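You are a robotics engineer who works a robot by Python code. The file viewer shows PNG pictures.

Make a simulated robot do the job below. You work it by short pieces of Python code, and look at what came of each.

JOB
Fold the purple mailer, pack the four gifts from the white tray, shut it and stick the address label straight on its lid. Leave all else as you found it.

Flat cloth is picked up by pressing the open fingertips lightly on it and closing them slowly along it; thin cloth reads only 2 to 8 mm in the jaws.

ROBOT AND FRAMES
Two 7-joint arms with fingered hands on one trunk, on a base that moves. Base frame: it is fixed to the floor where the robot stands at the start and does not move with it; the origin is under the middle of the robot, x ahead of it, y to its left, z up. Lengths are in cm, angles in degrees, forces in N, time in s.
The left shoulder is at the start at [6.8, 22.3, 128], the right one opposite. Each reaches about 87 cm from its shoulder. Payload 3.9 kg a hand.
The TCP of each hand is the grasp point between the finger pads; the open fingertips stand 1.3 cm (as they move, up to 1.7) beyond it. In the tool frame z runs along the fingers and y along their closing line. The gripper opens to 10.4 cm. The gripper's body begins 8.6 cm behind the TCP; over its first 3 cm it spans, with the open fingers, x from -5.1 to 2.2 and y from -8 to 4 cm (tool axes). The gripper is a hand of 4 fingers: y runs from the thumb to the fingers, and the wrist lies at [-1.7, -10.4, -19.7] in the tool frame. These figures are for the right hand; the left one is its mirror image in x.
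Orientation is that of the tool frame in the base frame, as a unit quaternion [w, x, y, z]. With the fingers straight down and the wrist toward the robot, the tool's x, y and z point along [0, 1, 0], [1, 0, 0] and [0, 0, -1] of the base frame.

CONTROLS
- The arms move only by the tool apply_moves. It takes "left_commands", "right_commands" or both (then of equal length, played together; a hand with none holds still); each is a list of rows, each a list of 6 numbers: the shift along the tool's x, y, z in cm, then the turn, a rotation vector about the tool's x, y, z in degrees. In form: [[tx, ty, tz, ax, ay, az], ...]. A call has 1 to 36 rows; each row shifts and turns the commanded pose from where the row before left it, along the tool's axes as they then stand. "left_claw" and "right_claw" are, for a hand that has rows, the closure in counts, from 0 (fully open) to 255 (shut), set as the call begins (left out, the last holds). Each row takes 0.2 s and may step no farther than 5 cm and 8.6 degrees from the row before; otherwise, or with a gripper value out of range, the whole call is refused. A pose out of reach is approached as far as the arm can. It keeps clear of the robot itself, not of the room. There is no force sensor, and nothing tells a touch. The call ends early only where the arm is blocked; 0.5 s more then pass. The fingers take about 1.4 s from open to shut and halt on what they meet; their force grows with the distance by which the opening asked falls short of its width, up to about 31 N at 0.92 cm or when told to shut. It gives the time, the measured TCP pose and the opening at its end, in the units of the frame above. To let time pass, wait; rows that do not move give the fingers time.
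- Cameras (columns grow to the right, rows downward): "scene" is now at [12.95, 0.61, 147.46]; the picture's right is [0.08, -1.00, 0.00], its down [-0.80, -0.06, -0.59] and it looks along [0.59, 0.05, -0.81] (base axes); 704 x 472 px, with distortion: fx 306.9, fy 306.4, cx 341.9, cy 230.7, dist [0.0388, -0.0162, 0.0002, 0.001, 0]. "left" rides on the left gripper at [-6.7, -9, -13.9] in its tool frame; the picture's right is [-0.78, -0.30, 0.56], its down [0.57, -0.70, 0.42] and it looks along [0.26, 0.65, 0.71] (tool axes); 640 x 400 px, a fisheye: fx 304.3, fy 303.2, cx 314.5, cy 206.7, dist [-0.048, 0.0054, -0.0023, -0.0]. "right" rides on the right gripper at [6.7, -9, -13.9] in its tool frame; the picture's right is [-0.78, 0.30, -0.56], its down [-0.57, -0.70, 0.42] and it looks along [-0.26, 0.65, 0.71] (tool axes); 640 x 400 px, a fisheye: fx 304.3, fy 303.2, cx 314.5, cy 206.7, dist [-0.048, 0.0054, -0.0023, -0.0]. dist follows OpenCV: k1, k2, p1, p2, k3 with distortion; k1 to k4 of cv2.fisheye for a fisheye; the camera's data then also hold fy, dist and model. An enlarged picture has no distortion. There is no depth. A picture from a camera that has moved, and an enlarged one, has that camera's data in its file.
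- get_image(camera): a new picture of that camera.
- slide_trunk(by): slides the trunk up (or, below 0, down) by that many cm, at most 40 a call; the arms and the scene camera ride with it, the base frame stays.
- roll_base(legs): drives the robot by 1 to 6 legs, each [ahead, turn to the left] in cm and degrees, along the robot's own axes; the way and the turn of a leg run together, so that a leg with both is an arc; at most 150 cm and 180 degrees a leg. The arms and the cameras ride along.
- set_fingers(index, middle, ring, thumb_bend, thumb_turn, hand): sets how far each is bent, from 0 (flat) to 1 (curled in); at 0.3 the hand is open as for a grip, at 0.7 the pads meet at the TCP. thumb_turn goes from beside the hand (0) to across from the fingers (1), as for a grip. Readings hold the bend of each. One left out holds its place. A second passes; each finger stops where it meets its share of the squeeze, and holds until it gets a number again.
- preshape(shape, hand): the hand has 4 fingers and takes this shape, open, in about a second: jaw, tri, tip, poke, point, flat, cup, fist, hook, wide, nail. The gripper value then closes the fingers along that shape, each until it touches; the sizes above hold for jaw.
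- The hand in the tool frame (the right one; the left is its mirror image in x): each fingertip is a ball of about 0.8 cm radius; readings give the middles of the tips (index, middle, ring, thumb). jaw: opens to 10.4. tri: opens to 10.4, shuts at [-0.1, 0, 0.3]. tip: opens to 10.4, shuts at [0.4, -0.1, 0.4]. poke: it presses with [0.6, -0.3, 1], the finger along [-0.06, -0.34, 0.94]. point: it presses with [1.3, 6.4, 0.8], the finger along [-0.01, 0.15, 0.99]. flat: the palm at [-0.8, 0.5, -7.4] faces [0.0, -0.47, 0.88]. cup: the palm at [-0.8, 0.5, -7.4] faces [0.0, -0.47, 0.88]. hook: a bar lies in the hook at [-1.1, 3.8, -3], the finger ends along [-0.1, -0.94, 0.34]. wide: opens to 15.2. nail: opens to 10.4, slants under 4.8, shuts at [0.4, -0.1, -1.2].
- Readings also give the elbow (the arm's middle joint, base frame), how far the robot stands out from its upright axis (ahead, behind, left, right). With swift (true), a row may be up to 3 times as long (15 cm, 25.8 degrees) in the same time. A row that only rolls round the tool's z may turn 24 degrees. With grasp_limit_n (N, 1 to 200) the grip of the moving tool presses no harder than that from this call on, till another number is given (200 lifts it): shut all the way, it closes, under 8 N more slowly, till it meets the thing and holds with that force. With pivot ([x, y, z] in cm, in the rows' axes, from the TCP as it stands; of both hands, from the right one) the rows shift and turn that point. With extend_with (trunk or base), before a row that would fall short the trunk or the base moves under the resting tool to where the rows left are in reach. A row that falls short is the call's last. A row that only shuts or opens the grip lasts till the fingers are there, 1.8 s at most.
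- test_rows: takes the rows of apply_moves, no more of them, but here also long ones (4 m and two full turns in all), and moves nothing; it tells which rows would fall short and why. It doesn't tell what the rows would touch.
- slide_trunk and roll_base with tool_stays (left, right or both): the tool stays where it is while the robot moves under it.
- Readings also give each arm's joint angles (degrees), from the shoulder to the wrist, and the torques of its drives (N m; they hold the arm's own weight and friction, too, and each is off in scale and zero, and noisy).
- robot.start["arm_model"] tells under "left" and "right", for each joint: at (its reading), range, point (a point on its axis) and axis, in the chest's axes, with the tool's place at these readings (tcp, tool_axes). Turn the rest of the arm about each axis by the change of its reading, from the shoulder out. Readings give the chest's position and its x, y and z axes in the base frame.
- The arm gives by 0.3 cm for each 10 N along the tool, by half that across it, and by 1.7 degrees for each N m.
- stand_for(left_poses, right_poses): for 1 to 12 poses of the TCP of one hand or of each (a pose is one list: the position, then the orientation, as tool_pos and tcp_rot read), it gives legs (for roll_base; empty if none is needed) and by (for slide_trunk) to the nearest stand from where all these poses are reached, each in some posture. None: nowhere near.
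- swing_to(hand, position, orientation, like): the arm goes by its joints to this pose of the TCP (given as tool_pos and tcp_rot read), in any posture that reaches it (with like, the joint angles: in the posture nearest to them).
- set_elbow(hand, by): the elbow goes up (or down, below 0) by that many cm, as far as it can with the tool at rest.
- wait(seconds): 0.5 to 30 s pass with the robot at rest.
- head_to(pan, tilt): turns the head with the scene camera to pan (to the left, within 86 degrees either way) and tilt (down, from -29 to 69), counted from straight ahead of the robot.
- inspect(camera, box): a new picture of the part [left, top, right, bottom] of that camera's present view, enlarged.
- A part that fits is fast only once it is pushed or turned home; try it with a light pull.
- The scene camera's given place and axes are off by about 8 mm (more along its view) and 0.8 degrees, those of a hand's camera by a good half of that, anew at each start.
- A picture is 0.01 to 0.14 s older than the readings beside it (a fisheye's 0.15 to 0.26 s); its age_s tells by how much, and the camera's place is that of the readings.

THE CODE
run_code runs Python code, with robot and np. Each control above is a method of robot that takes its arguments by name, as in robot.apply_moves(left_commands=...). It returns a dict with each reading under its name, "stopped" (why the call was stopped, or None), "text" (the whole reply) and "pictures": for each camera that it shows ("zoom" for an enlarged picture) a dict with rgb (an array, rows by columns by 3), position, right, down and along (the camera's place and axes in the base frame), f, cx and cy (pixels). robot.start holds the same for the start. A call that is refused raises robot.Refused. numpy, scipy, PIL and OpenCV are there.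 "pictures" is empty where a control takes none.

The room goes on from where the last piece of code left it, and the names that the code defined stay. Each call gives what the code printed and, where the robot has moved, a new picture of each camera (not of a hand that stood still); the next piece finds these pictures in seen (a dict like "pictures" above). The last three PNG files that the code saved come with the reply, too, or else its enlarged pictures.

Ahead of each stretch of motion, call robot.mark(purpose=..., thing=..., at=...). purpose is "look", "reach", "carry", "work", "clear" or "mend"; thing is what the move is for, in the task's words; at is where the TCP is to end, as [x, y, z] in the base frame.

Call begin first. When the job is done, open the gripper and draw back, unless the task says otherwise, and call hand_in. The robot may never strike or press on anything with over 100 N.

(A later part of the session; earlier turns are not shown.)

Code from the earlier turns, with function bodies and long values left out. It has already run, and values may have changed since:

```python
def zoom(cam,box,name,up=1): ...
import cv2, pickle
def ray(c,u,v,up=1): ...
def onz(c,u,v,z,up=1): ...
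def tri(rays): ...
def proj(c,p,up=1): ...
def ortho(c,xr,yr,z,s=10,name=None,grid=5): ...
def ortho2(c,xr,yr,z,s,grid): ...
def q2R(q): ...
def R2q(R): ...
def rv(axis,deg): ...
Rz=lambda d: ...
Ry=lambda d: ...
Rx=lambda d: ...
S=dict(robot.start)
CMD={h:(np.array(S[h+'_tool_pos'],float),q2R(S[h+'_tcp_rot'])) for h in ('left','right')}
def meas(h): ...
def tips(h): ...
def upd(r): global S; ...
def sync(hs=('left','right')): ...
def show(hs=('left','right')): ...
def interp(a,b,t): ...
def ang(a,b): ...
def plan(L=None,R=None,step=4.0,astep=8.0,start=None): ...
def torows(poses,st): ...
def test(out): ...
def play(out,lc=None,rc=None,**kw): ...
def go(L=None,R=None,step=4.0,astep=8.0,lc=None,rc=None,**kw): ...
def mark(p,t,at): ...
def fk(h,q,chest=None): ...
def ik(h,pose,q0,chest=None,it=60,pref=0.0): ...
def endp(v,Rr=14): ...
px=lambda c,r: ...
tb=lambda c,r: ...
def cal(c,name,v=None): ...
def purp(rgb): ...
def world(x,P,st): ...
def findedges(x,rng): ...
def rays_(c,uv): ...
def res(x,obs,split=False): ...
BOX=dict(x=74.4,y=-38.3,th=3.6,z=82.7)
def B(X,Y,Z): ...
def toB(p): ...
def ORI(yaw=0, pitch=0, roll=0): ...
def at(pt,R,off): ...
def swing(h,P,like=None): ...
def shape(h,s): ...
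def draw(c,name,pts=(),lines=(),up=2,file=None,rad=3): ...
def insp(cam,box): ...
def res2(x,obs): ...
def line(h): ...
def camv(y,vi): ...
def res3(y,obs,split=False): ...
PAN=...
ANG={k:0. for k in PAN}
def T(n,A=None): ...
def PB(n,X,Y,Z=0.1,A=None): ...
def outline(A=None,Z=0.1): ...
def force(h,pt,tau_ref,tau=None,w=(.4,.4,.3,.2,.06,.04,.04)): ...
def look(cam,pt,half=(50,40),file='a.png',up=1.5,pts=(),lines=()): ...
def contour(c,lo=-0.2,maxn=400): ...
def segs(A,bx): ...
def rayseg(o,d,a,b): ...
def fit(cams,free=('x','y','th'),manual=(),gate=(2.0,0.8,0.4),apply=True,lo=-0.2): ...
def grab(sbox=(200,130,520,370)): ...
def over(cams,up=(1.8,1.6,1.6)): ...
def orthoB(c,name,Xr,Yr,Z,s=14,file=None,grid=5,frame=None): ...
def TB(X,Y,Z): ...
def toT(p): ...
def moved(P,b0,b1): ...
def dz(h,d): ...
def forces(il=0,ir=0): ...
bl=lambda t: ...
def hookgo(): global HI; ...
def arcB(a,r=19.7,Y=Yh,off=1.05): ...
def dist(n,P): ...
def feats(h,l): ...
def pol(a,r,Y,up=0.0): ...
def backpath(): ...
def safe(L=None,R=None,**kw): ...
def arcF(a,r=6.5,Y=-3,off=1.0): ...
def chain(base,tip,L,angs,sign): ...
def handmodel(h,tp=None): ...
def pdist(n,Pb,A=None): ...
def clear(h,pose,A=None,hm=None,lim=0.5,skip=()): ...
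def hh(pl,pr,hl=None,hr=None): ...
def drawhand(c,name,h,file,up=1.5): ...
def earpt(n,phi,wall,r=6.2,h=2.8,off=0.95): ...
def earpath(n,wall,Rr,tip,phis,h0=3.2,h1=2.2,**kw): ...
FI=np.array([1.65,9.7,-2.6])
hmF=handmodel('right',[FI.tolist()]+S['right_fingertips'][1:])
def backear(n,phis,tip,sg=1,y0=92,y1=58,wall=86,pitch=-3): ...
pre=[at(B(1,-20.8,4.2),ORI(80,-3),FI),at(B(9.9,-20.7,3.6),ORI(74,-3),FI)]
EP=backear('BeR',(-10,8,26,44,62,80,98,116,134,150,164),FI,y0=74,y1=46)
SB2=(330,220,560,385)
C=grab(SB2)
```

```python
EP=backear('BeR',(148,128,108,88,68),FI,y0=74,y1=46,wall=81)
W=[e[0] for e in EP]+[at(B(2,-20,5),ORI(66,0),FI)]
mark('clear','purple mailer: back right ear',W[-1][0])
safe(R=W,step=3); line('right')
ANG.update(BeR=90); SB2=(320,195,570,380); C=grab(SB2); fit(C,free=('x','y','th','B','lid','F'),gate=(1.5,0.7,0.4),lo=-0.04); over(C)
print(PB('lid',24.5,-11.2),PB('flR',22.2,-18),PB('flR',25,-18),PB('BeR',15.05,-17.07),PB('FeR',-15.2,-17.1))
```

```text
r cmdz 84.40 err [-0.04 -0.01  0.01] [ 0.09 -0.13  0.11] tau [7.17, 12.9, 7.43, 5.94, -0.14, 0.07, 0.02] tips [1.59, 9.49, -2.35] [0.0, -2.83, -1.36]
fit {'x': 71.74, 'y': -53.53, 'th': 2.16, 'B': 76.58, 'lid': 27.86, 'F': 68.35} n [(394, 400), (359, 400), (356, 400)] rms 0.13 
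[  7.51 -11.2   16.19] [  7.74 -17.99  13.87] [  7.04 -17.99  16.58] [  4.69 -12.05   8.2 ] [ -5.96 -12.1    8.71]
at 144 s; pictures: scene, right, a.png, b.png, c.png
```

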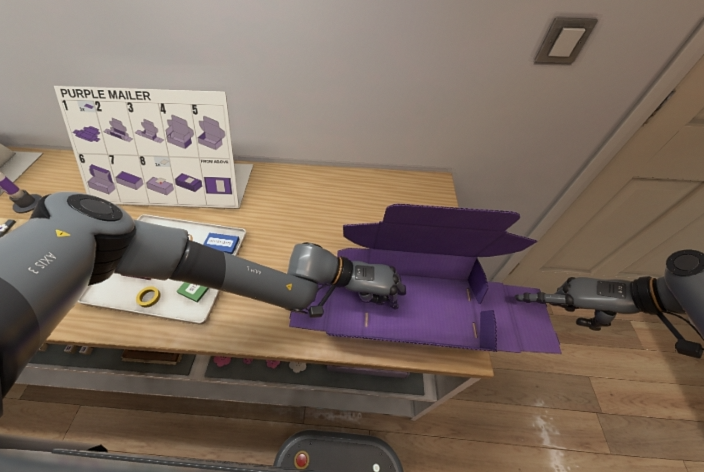

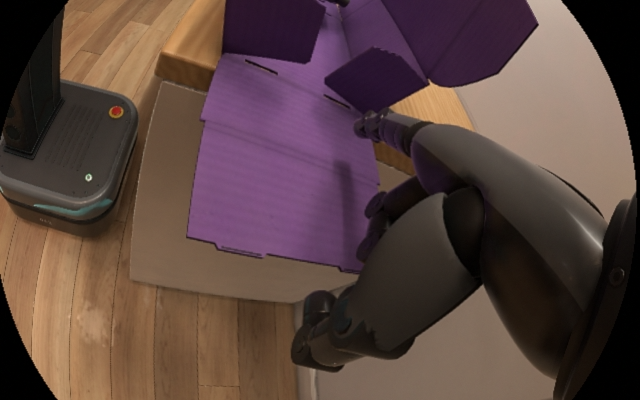

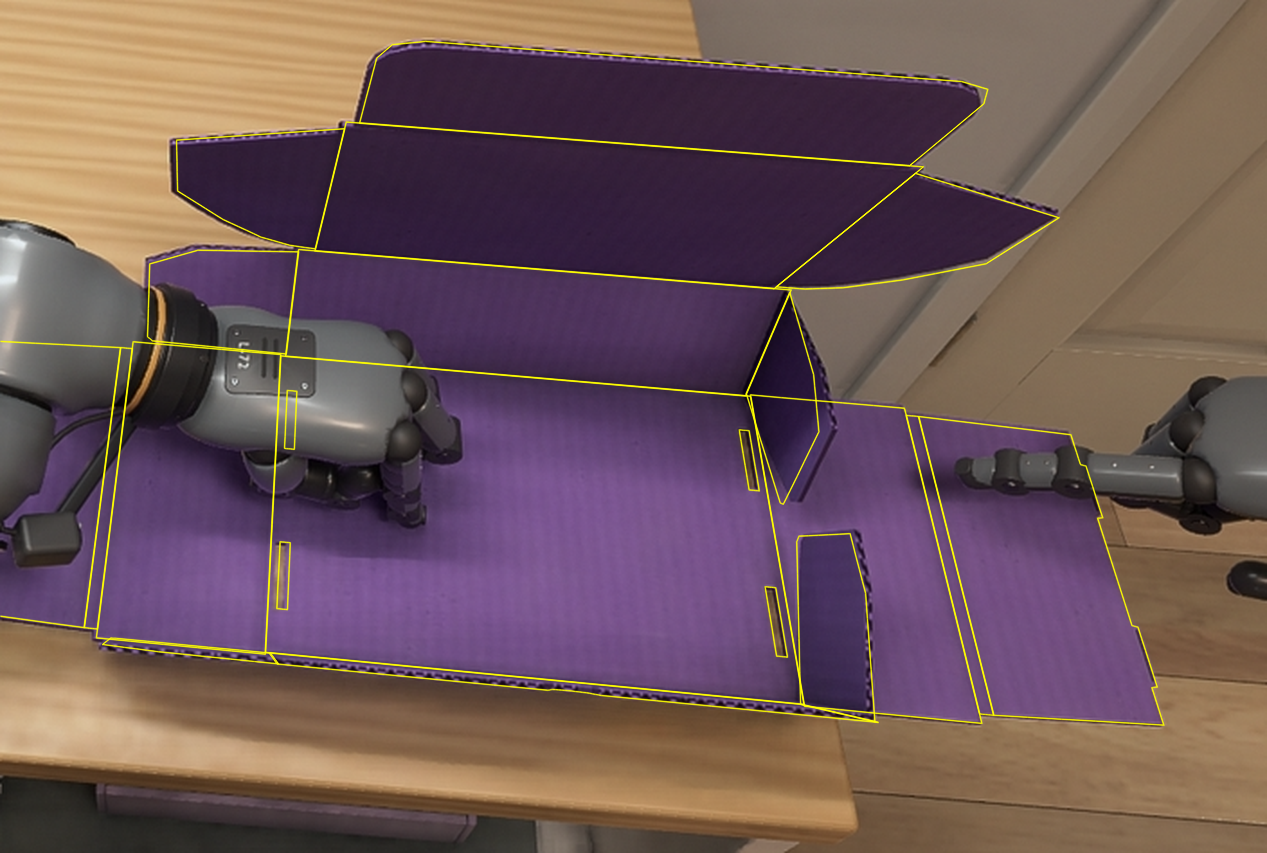

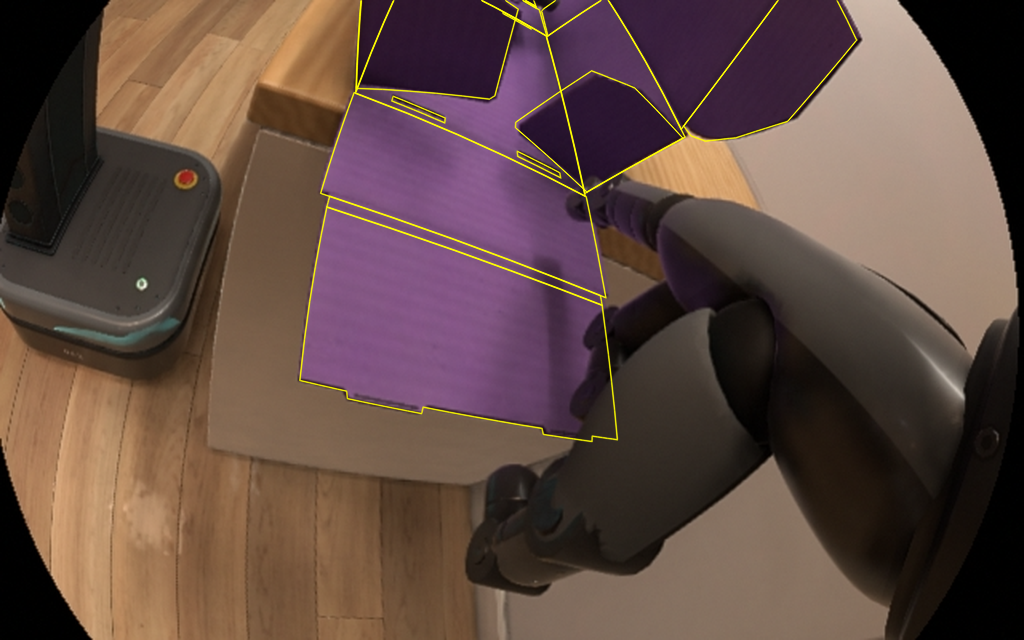

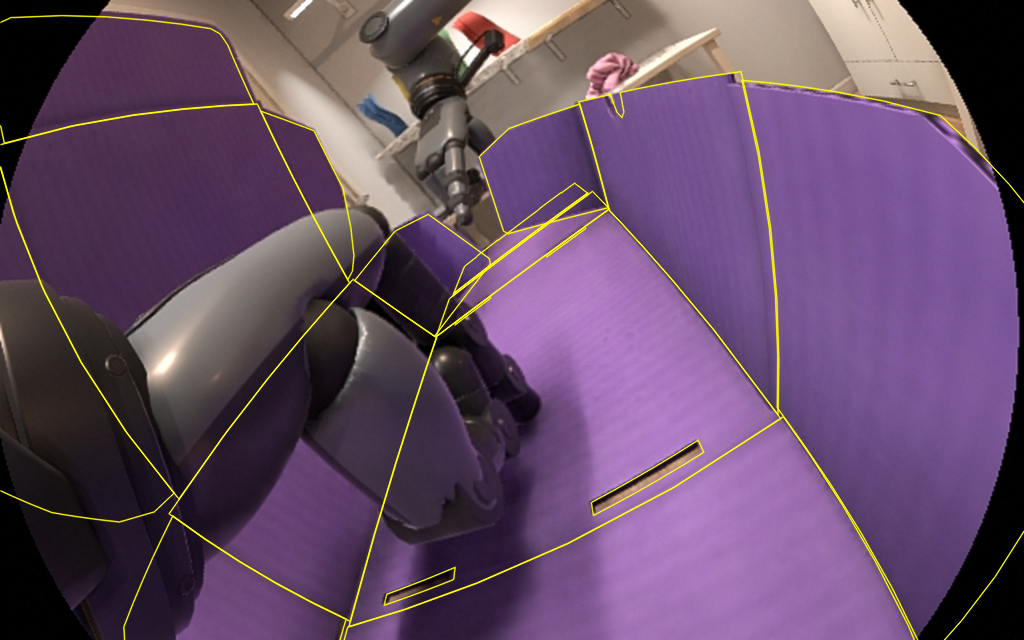

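```python
ANG.update(BeR=84,FeR=89)
JAW={'right':[[1.15,5.93,0.32],[-1.12,5.99,0.38],[-3.55,5.95,0.0],[0.05,-6.0,0.13]]}; JAW['left']=[[-a,b,c] for a,b,c in JAW['right']]
def sideA(sd,al,psi,base=None):
    A=dict(base or ANG); A['O'+sd]=al; A['S'+sd]=min(90,psi); A['I'+sd]=max(0,psi-90); return A
def touch(h,n,A,Rr,X,Yf,hm,tip,parts=('idx','mid','rng'),far=5.0):
    # finger tip over flat point (X,Yf) of panel n, on its under side, backed off until it just touches
    N,P,r=hm; sel=np.array([k[:3] in parts for k in N]); lo,hi=0.3,far
    for _ in range(14):
        m=(lo+hi)/2; pose=at(B(*PB(n,X,Yf,0.1-m,A)),Rr,tip); Pb=toB(pose[0]+P[sel]@Rr.T)
        R_,t_=T(n,A); q=(Pb-t_)@R_; d=pdist(n,Pb,A); inside=np.array([cv2.pointPolygonTest(np.array(PAN[n][3],np.float32),(float(a),float(b)),False)>0 for a,b in q[:,:2]])
        d=np.where(inside&(q[:,2]>0.1),-1,d)-r[sel]
        if d.min()<0: lo=m
        else: hi=m
    return pose
hj=handmodel('right',JAW['right']); JI=np.array(JAW['right'][0])
keys=[(0,0,40,45,-5.8,25.6),(8,0,41,43,-5.7,25.7),(18,0,43,41,-5.6,25.8),(30,0,46,38,-5.4,26.0),(45,0,52,33,-5.0,26.2),(60,0,58,28,-4.5,26.4),(75,0,65,23,-4.0,26.6),(90,0,72,18,-3.6,26.8),
      (91,22,78,14,-3.3,26.9),(91,45,83,9,-3.0,26.9),(91,68,87,4,-2.8,26.9),(91,90,90,0,-2.6,26.9),(91,108,90,0,-2.6,26.9),(91,125,90,0,-2.6,26.9)]
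SP=[]
for al,ps,yw,pt,X,Yf in keys:
    A=sideA('R',al,ps); P=touch('right','IR',A,ORI(yw,pt),X,-Yf,hj,JI); SP.append(P)
    print(al,ps,toB(P[0]+P[1]@JI),clear('right',P,A,hj,lim=0.3),hh(CMD['left'],P,None,hj))
P0_=SP[0]; back=P0_[1]@np.array([0,-1,-1.]); back[2]=0; back/=np.linalg.norm(back)
pre=[(P0_[0]+4.5*back+[0,0,7],P0_[1]),(P0_[0]+4*back+[0,0,-0.3],P0_[1]),(P0_[0]+[0,0,-0.4],P0_[1])]
print([clear('right',P,hm=hj) for P in plan(R=pre,step=3)['right']])
print(test(plan(R=pre+SP)))
```

```text
0 0 [ -5.8  -25.6   -3.21] {'IR:mid1': 0.0, 'IR:mid2': 0.0} (30.3, 'idx2', 'idx3')
8 0 [ -5.7  -25.96  -0.83] {'IR:idx1': 0.1, 'IR:idx2': -0.0, 'IR:mid2': 0.1} (30.4, 'idx2', 'idx3')
18 0 [ -5.6  -25.95   1.78] {'IR:idx1': 0.0, 'IR:idx2': 0.0} (30.2, 'mid1', 'idx3')
30 0 [ -5.4  -25.25   5.06] {'IR:idx1': 0.2, 'IR:idx2': 0.0} (29.4, 'mid1', 'idx3')
45 0 [ -5.   -23.18   8.87] {'IR:idx2': -0.0, 'IR:idx3': 0.1} (27.6, 'mid1', 'idx3')
60 0 [ -4.5  -20.29  11.75] {'IR:idx2': -0.0, 'IR:idx3': 0.0} (25.4, 'mid1', 'idx3')
75 0 [ -4.   -16.94  13.64] {'IR:idx2': 0.2, 'IR:idx3': -0.0} (22.8, 'mid1', 'idx3')
90 0 [ -3.6  -13.28  14.57] {'IR:idx3': -0.0} (19.7, 'idx1', 'idx3')
91 22 [ -3.3  -10.47  14.51] {'IR:idx3': -0.0} (17.0, 'idx1', 'idx3')
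91 45 [-3.   -8.07 13.32] {'IR:idx3': -0.0, 'IR:mid3': 0.1} (14.3, 'idx1', 'idx3')
91 68 [-2.8  -6.34 11.32] {'IR:idx3': 0.0, 'IR:mid3': 0.0} (11.8, 'mid1', 'mid3')
91 90 [-2.6  -5.53  8.91] {'IR:idx3': 0.1, 'IR:mid3': -0.0} (10.0, 'mid1', 'mid3')
91 108 [-2.6  -5.55  6.98] {'IR:idx3': 0.0, 'IR:mid3': -0.0} (9.4, 'mid1', 'mid3')
91 125 [-2.6  -6.13  5.25] {'IR:idx3': 0.0, 'IR:mid3': 0.0, 'IR:rng3': 0.3} (9.6, 'mid1', 'mid3')
[{}, {}, {}, {}, {}, {}, {}, {}, {}, {}, {}, {'IR:mid1': 0.2, 'IR:mid2': 0.2}]
every row is in reach
right fingertips at the last pose, as now bent (base frame): [[68.8, -56.2, 90.0], [71.9, -65.9, 92.1], [73.8, -66.2, 93.0], [70.9, -68.4, 88.9]]
at 144 s; pictures: scene
```

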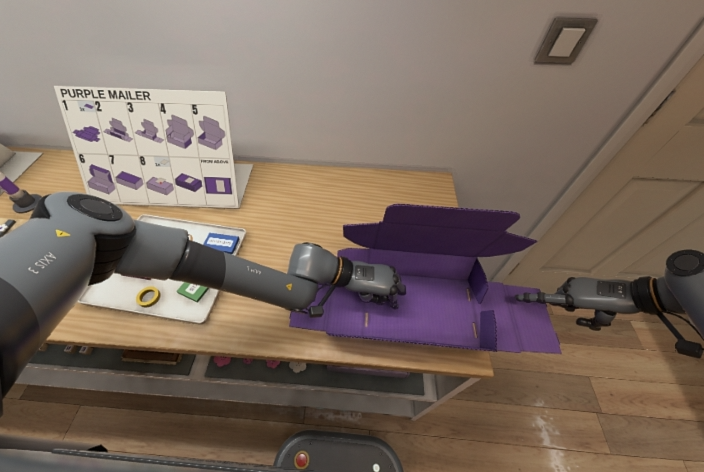

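```python
mark('reach','purple mailer: under the right side wall',pre[-1][0])
shape('right','jaw')
safe(R=pre,step=[4,3,2])
mark('work','purple mailer: fold the right side wall up',SP[5][0])
safe(R=SP[:6],step=2.5); line('right'); line('left')
ANG.update(OR=60); C=grab(SB2); fit(C,free=('x','y','th','B','lid','F','OR','SR'),gate=(1.5,0.7,0.4),lo=-0.04); over(C)
print(PB('lid',24.5,-11.2),PB('flR',22.2,-18),PB('flR',25,-18))
```

```text
r cmdz 91.25 err [-0.04 -0.01  0.01] [ 0.03 -0.06 -0.16] tau [3.15, 11.16, 7.03, 6.65, 0.69, -0.1, 0.04] tips [1.19, 5.69, 0.2] [-0.05, -6.02, 0.06]
l cmdz 82.38 err [ 0.27 -0.25  0.71] [-0.75  0.17  0.02] tau [8.81, 3.16, 1.63, 1.47, -0.34, -1.0, -0.17] tips [-0.66, 0.24, 0.42] [-0.69, -0.38, -3.95]
fit {'x': 71.74, 'y': -53.48, 'th': 2.26, 'B': 77.21, 'lid': 27.38, 'F': 68.39, 'OR': 52.49, 'SR': 12.94} n [(390, 400), (288, 400), (340, 400)] rms 0.11 
[  7.41 -11.2   16.2 ] [  7.64 -17.99  13.89] [  6.94 -17.99  16.6 ]
at 151 s; pictures: scene, right, a.png, b.png, c.png
```

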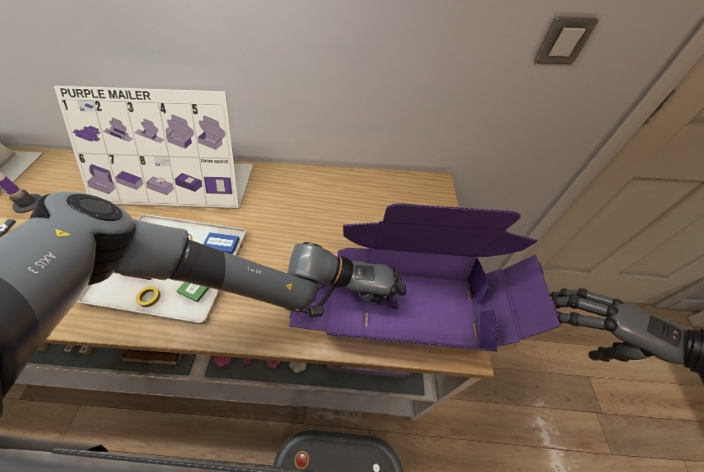

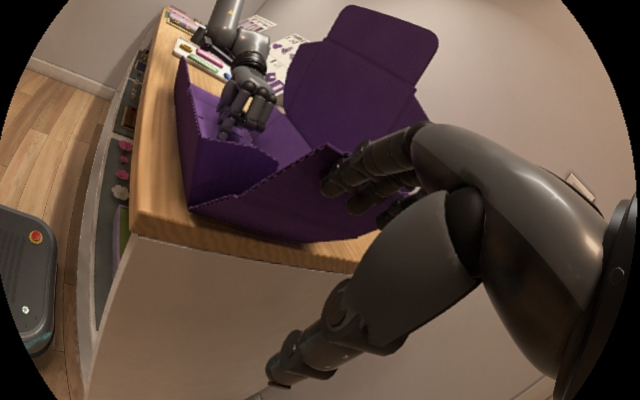

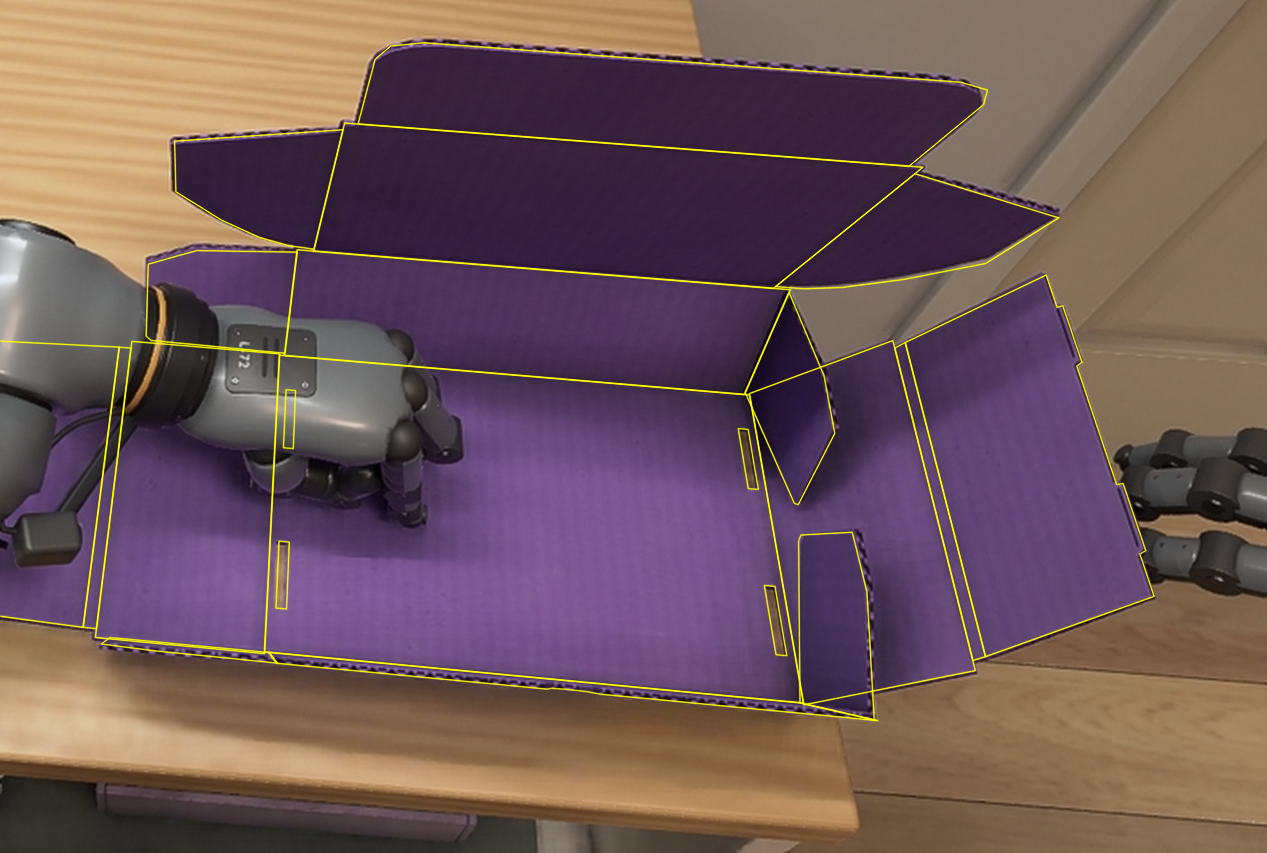

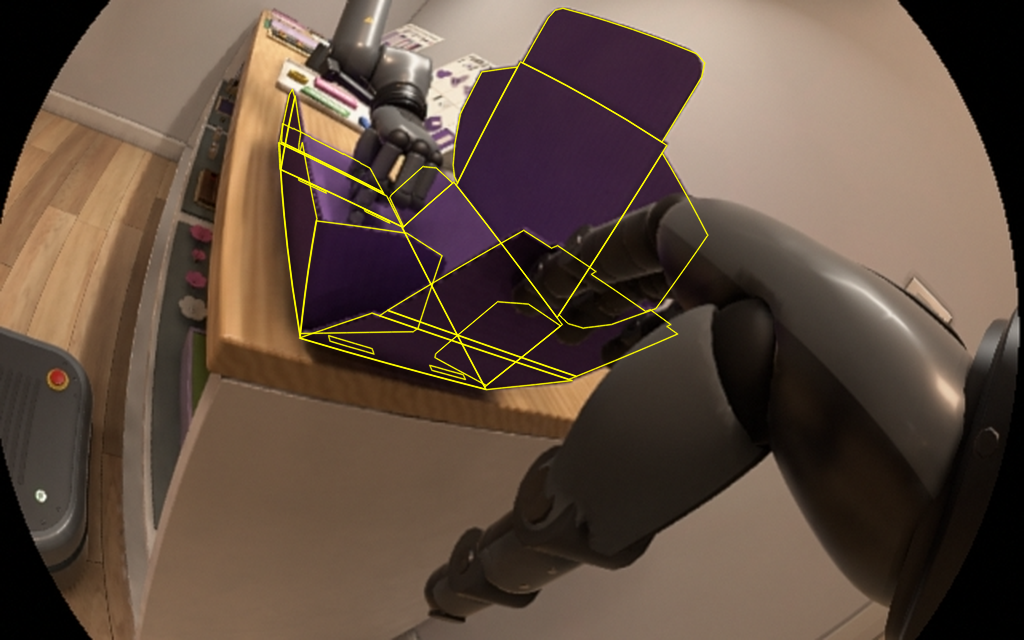

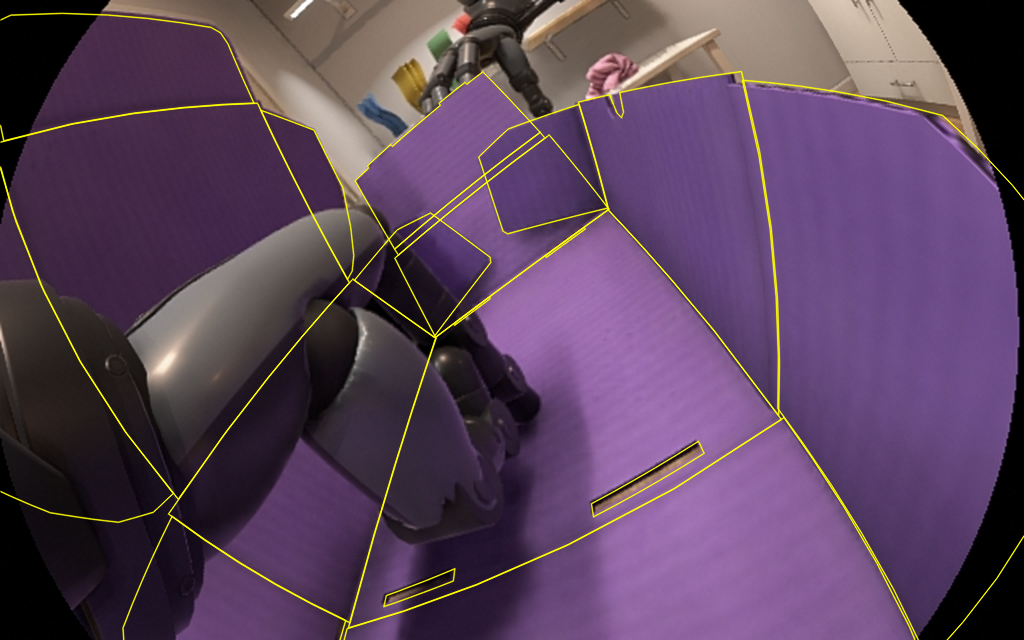

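```python
fit(C,free=('B','lid','flR','flL'),gate=(0.5,0.3),lo=-0.04); print(PB('flR',23.5,-18.07),PB('lid',24.5,-11.2))
LTc=np.array(S['left_fingertips'][0]); pv=CMD['left'][0]+CMD['left'][1]@LTc; L0=CMD['left']
def tiltL(d):
    Rr=rv(Rz(BOX['th'])@np.array([0,1,0]),d)@L0[1]; return at(pv,Rr,LTc)
for d in (10,14,18,22,26): print(d,clear('left',tiltL(d),lim=0.9,skip=('floor',)))
print(test(plan(L=[tiltL(24)])))
```

```text
fit {'B': 78.2, 'lid': 26.11, 'flR': 1.11, 'flL': -1.1} n [(387, 400), (282, 400), (334, 400)] rms 0.09 
[  7.43 -18.07  15.24] [  7.32 -11.2   16.24]
10 {'table:idx2': 0.9, 'table:idx3': -0.7, 'table:th1': 0.6, 'table:th2': 0.7}
14 {'table:idx2': 0.8, 'table:idx3': -0.7, 'table:th1': 0.6, 'table:th2': 0.6}
18 {'table:idx2': 0.8, 'table:idx3': -0.7, 'table:th1': 0.5, 'table:th2': 0.6}
22 {'flL:palm': 0.8, 'flL:wrist': 0.9, 'table:idx2': 0.8, 'table:idx3': -0.7, 'table:th1': 0.5, 'table:th2': 0.6}
26 {'B:palm': 0.6, 'lid:palm': 0.9, 'BeL:palm': 0.6, 'flL:palm': 0.5, 'flL:wrist': 0.6, 'table:idx2': 0.7, 'table:idx3': -0.7, 'table:rng2': 0.7, 'table:rng3': 0.8, 'table:th1': 0.5, 'table:th2': 0.6}
every row is in reach
left fingertips at the last pose, as now bent (base frame): [[70.7, -47.7, 82.2], [73.8, -44.7, 85.2], [75.7, -43.9, 85.0], [72.0, -45.1, 85.5]]
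at 151 s; pictures: scene
```

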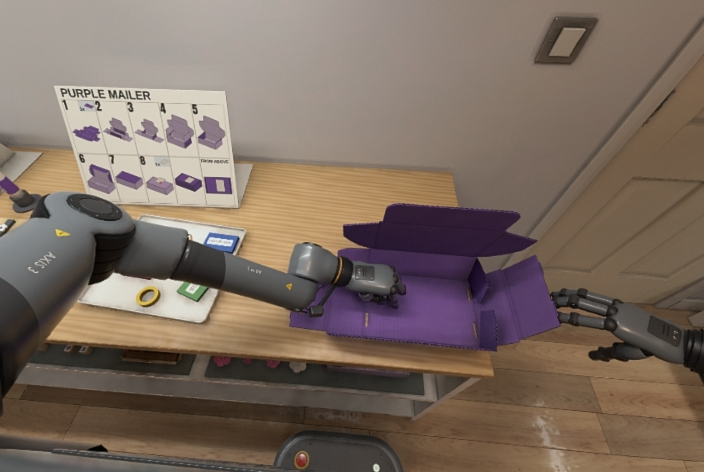

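```python
import inspect as _i
print(ANG, BOX)
print(PAN)
print(keys)
for i,p in enumerate(SP): 
    print(i, p if not isinstance(p,tuple) else [np.round(toB(p[0]),2)])
```

```text
{'floor': 0.0, 'F': 68.38961028011816, 'B': 78.20419764048671, 'lid': 26.11203052617469, 'tuck': 0.0, 'FeL': 0.0, 'BeL': 0.0, 'OL': 0.0, 'SL': 0.0, 'IL': 0.0, 'flL': -1.102862577798896, 'FeR': 89, 'BeR': 84, 'OR': 52.48844322179627, 'SR': 12.942768264702206, 'IR': 0.0, 'flR': 1.109200880423397} {'x': 71.74460757337442, 'y': -53.477408396607636, 'th': 2.2578339190197636, 'z': 82.0}
{'floor': (None, None, None, [(7.92, 12.33), (7.92, -12.33), (-7.92, -12.33), (-7.92, 12.33)]), 'F': ('floor', (-7.92, 0), (0, 1, 0), [(-7.92, 12.16), (-15.75, 12.16), (-15.75, 1.08), (-14.9, 0.7), (-14.65, 0), (-14.9, -0.7), (-15.75, -1.08), (-15.75, -12.16), (-7.92, -12.16)]), 'B': ('floor', (7.92, 0), (0, -1, 0), [(7.92, 12.07), (15.66, 12.07), (15.66, -12.07), (7.92, -12.07)]), 'lid': ('B', (15.66, 0), (0, -1, 0), [(15.66, 11.25), (31.05, 11.25), (31.05, -11.25), (15.66, -11.25)]), 'tuck': ('lid', (31.05, 0), (0, -1, 0), [(31.05, 10.72), (36.7, 10.72), (37.8, 10.3), (38.22, 9.2), (38.22, -9.2), (37.8, -10.3), (36.7, -10.72), (31.05, -10.72)]), 'FeL': ('F', (0, 12.1), (1, 0, 0), [(-8.1, 12.1), (-15.58, 12.1), (-15.2, 17.1), (-13.93, 19.55), (-8.45, 19.55), (-8.18, 19.3)]), 'BeL': ('B', (0, 12.05), (1, 0, 0), [(8.1, 12.05), (15.5, 12.05), (15.05, 17.07), (13.83, 19.48), (8.5, 19.48), (8.22, 19.2)]), 'OL': ('floor', (0, 12.33), (1, 0, 0), [(8.0, 12.33), (8.0, 20.25), (-8.0, 20.25), (-8.0, 12.33)]), 'SL': ('OL', (0, 20.25), (1, 0, 0), [(7.58, 20.25), (7.58, 20.88), (-7.58, 20.88), (-7.58, 20.25)]), 'IL': ('SL', (0, 20.88), (1, 0, 0), [(7.58, 20.88), (7.28, 28.5), (5.6, 28.5), (5.55, 28.76), (2.75, 28.76), (2.7, 28.5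), (-2.7, 28.5), (-2.75, 28.76), (-5.55, 28.76), (-5.6, 28.5), (-7.28, 28.5), (-7.58, 20.88)]), 'flL': ('lid', (0, 11.2), (1, 0, 0), [(15.95, 11.25), (16.17, 12.54), (17.0, 14.0), (19.0, 15.91), (22.2, 18.07), (27.95, 18.07), (30.4, 11.25)]), 'FeR': ('F', (0, -12.1), (-1, 0, 0), [(-8.1, -12.1), (-15.58, -12.1), (-15.2, -17.1), (-13.93, -19.55), (-8.45, -19.55), (-8.18, -19.3)]), 'BeR': ('B', (0, -12.05), (-1, 0, 0), [(8.1, -12.05), (15.5, -12.05), (15.05, -17.07), (13.83, -19.48), (8.5, -19.48), (8.22, -19.2)]), 'OR': ('floor', (0, -12.33), (-1, 0, 0), [(8.0, -12.33), (8.0, -20.25), (-8.0, -20.25), (-8.0, -12.33)]), 'SR': ('OR', (0, -20.25), (-1, 0, 0), [(7.58, -20.25), (7.58, -20.88), (-7.58, -20.88), (-7.58, -20.25)]), 'IR': ('SR', (0, -20.88), (-1, 0, 0), [(7.58, -20.88), (7.28, -28.5), (5.6, -28.5), (5.55, -28.76), (2.75, -28.76), (2.7, -28.5), (-2.7, -28.5), (-2.75, -28.76), (-5.55, -28.76), (-5.6, -28.5), (-7.28, -28.5), (-7.58, -20.88)]), 'flR': ('lid', (0, -11.2), (-1, 0, 0), [(15.95, -11.25), (16.17, -12.54), (17.0, -14.0), (19.0, -15.91), (22.2, -18.07), (27.95, -18.07), (30.4, -11.25)])}
[(0, 0, 40, 45, -5.8, 25.6), (8, 0, 41, 43, -5.7, 25.7), (18, 0, 43, 41, -5.6, 25.8), (30, 0, 46, 38, -5.4, 26.0), (45, 0, 52, 33, -5.0, 26.2), (60, 0, 58, 28, -4.5, 26.4), (75, 0, 65, 23, -4.0, 26.6), (90, 0, 72, 18, -3.6, 26.8), (91, 22, 78, 14, -3.3, 26.9), (91, 45, 83, 9, -3.0, 26.9), (91, 68, 87, 4, -2.8, 26.9), (91, 90, 90, 0, -2.6, 26.9), (91, 108, 90, 0, -2.6, 26.9), (91, 125, 90, 0, -2.6, 26.9)]
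0 [array([ -8.51, -29.36,  -7.18])]
1 [array([ -8.45, -29.86,  -4.64])]
2 [array([ -8.3 , -30.03,  -1.87])]
3 [array([ -8.02, -29.6 ,   1.66])]
4 [array([ -7.32, -27.99,   5.9 ])]
5 [array([ -6.43, -25.51,   9.25])]
6 [array([ -5.37, -22.54,  11.62])]
7 [array([ -4.32, -19.14,  13.04])]
8 [array([ -3.43, -16.46,  13.39])]
9 [array([ -2.61, -14.12,  12.71])]
10 [array([ -1.99, -12.38,  11.22])]
11 [array([ -1.48, -11.51,   9.23])]
12 [array([ -1.48, -11.53,   7.3 ])]
13 [array([ -1.48, -12.11,   5.57])]
at 151 s; pictures: none, as the robot has not moved
```

```python
from PIL import Image
for cam in ['scene','left','right']:
    r=robot.get_image(camera=cam)
    Image.fromarray(r['pictures'][cam]['rgb']).save(f'now_{cam}.png')
print(r['text'])
```

```text
taken
at 151 s; pictures: now_scene.png, now_left.png, now_right.png
```

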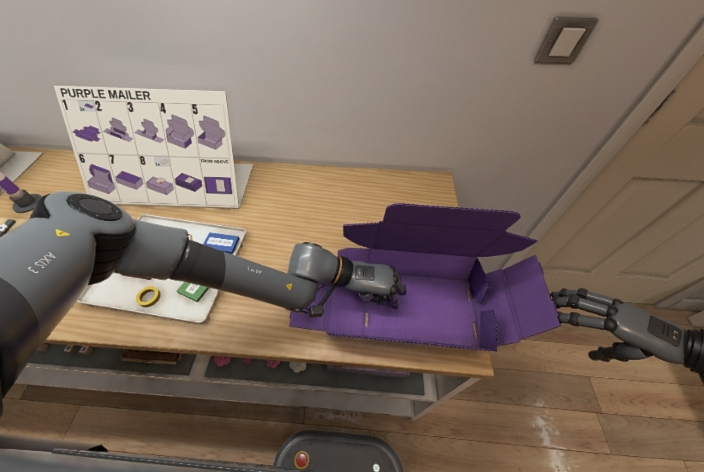

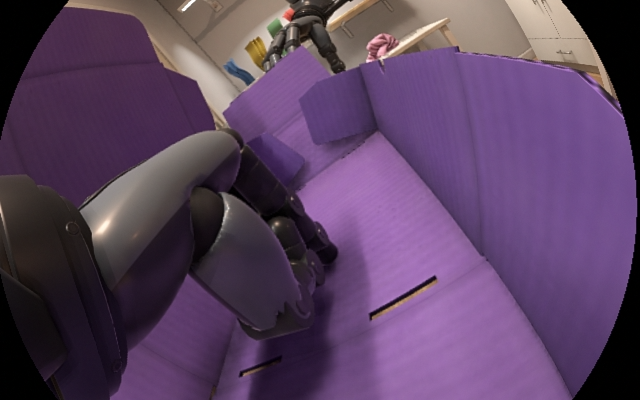

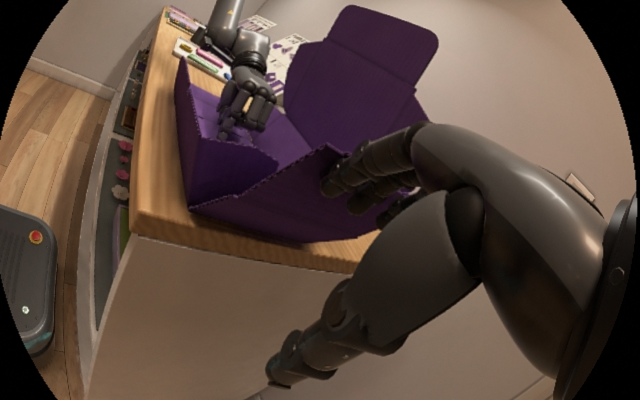

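```python
mark('work','right side wall of the purple mailer',SP[11][0])
Pm=interp(SP[5],SP[6],0.5) if interp.__code__.co_argcount==3 else None
safe(R=[Pm],step=2.0)
line('right'); line('left')
C=grab(SB2)
pt=B(7.3,-18.2,15)
look('scene',pt,(30,24),'a.png',1.2); look('left',pt,(50,40),'b.png',1.2); look('right',pt,(60,50),'c.png',1.2)
```

```text
r cmdz 92.43 err [ 0.   -0.03 -0.05] [-0.31  0.18  0.05] tau [3.17, 9.88, 7.82, 6.36, 0.84, 0.04, -0.02] tips [1.19, 5.67, 0.28] [-0.05, -6.02, 0.06]
l cmdz 82.38 err [ 0.27 -0.24  0.71] [-0.75  0.17  0.02] tau [8.72, 2.73, 1.66, 1.15, -0.31, -1.04, -0.2] tips [-0.66, 0.24, 0.42] [-0.69, -0.38, -3.95]
at 152 s; pictures: scene, right, a.png, b.png, c.png
```

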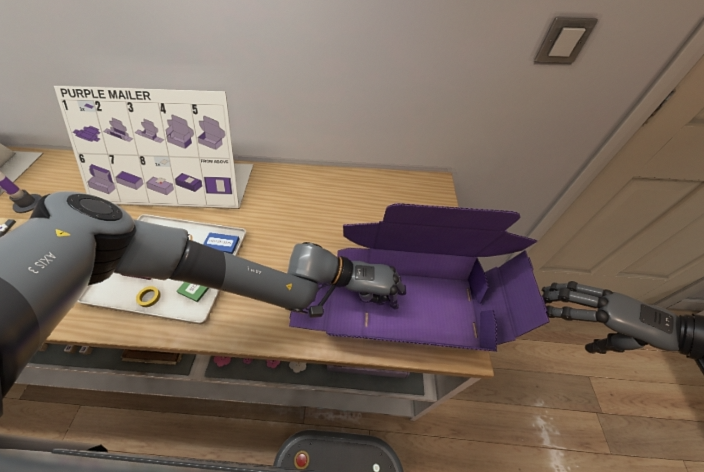

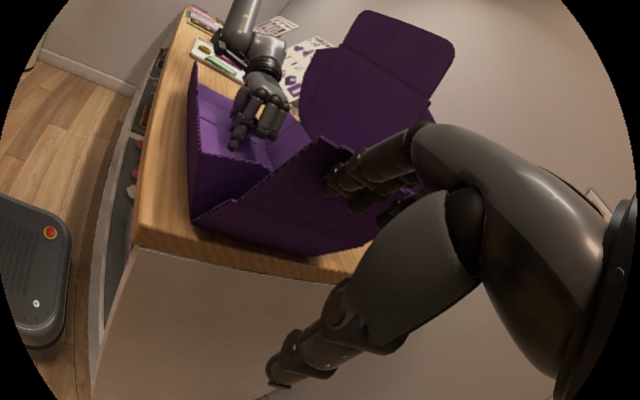

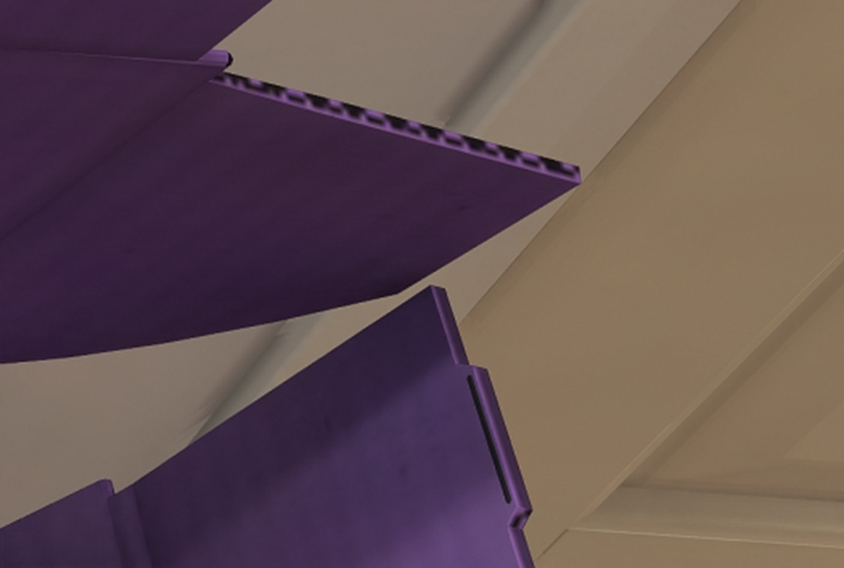

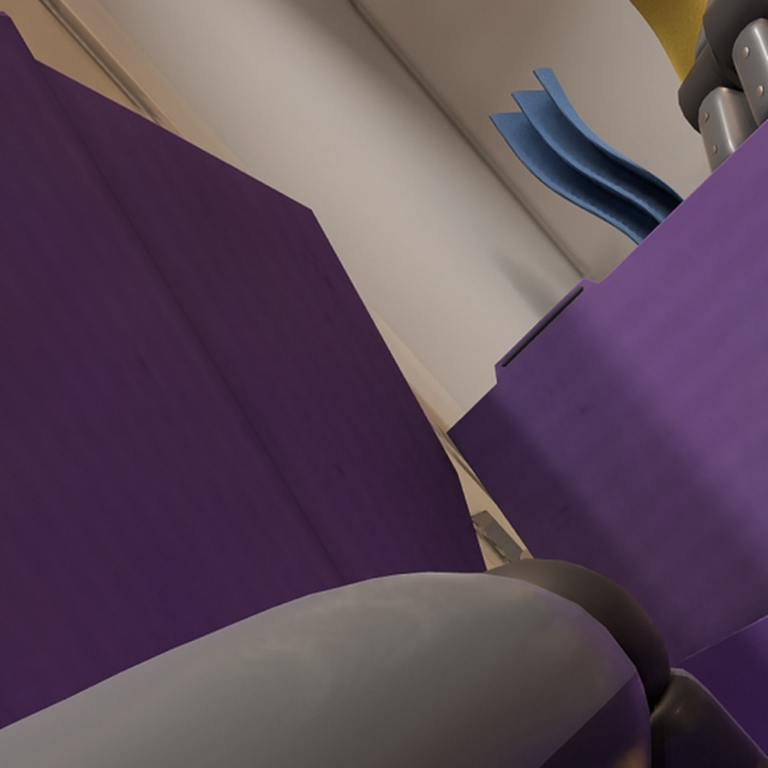

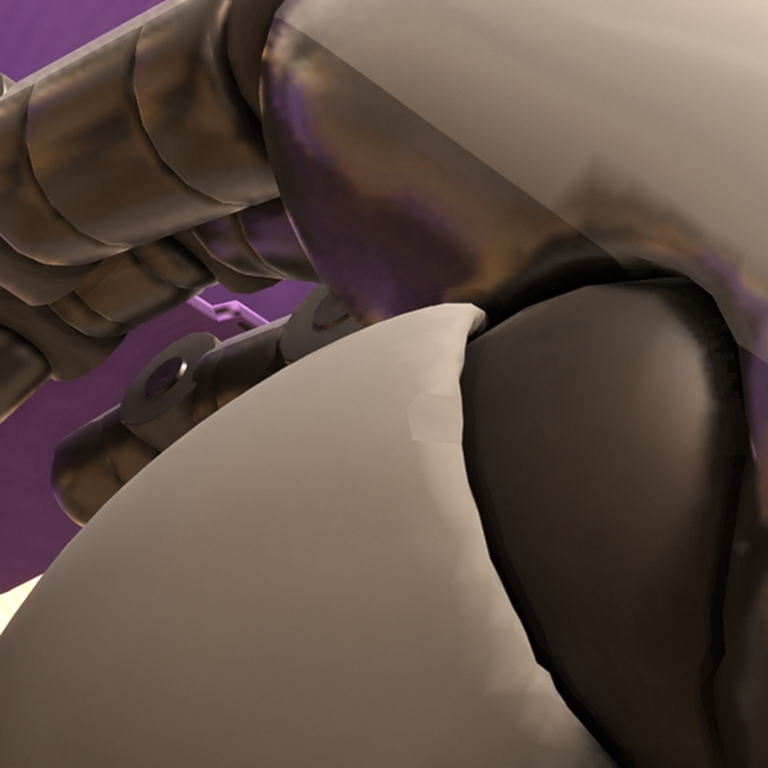

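```python
zs=look('scene',pt,(30,24),'a.png',1.2); zl=look('left',pt,(50,40),'b.png',1.2)
cs,cl=cal(zs,'scene'),cal(zl,'left')
for nme,a,b in [('corner',(432,286),(447,432)),('flapU',(580,183),(312,209)),('flapL',(400,293),(457,472)),('tab',(470,366),(496,366))]:
    p,e=tri([ray(cs,*a,1.2),ray(cl,*b,1.2)]); print(nme,toB(p),e)
import os
for f in('a.png','b.png'): os.remove(f)
```

```text
corner [  7.32 -18.3   14.86] [0.09, 0.09]
flapU [  6.2  -18.15  19.46] [0.08, 0.08]
flapL [  7.69 -18.18  14.13] [0.06, 0.06]
tab [  5.54 -18.34  15.11] [0.1, 0.1]
at 152 s; pictures: 312_zoom.png, 314_zoom.png
```

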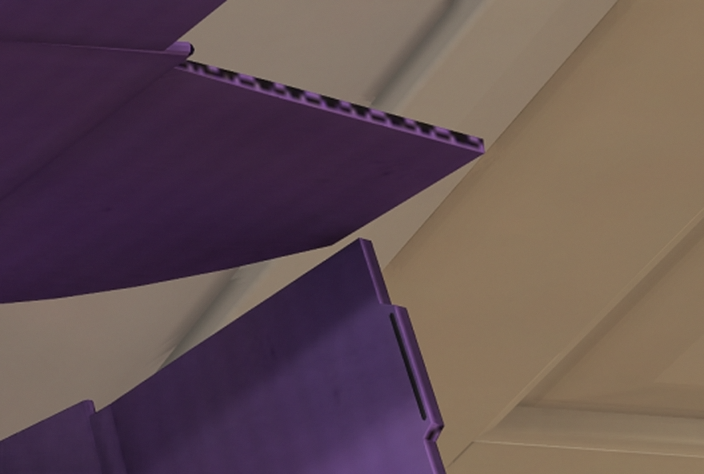

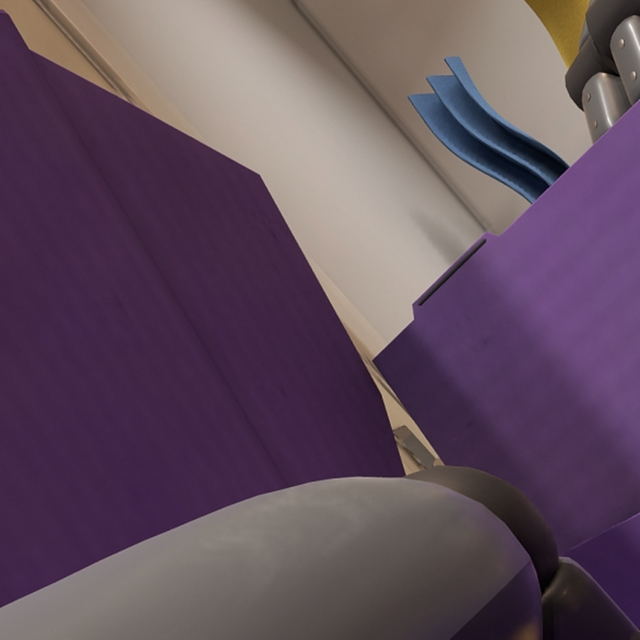

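```python
safe(R=[SP[6],SP[7],SP[8]],step=2.0)
line('right'); line('left')
C=grab(SB2)
ANG.update(OR=88,SR=28)
over(C)
```

```text
r cmdz 95.39 err [ 0.01 -0.07  0.12] [0.07 0.03 0.14] tau [5.51, 10.16, 8.12, 6.43, 0.47, 0.21, 0.03] tips [1.16, 5.74, 0.3] [-0.05, -6.02, 0.06]
l cmdz 82.38 err [ 0.26 -0.23  0.71] [-0.75  0.28 -0.01] tau [9.27, 2.85, 1.54, 1.3, -0.32, -0.97, -0.19] tips [-0.65, 0.29, 0.37] [-0.69, -0.38, -3.95]
at 153 s; pictures: scene, right, a.png, b.png, c.png
```

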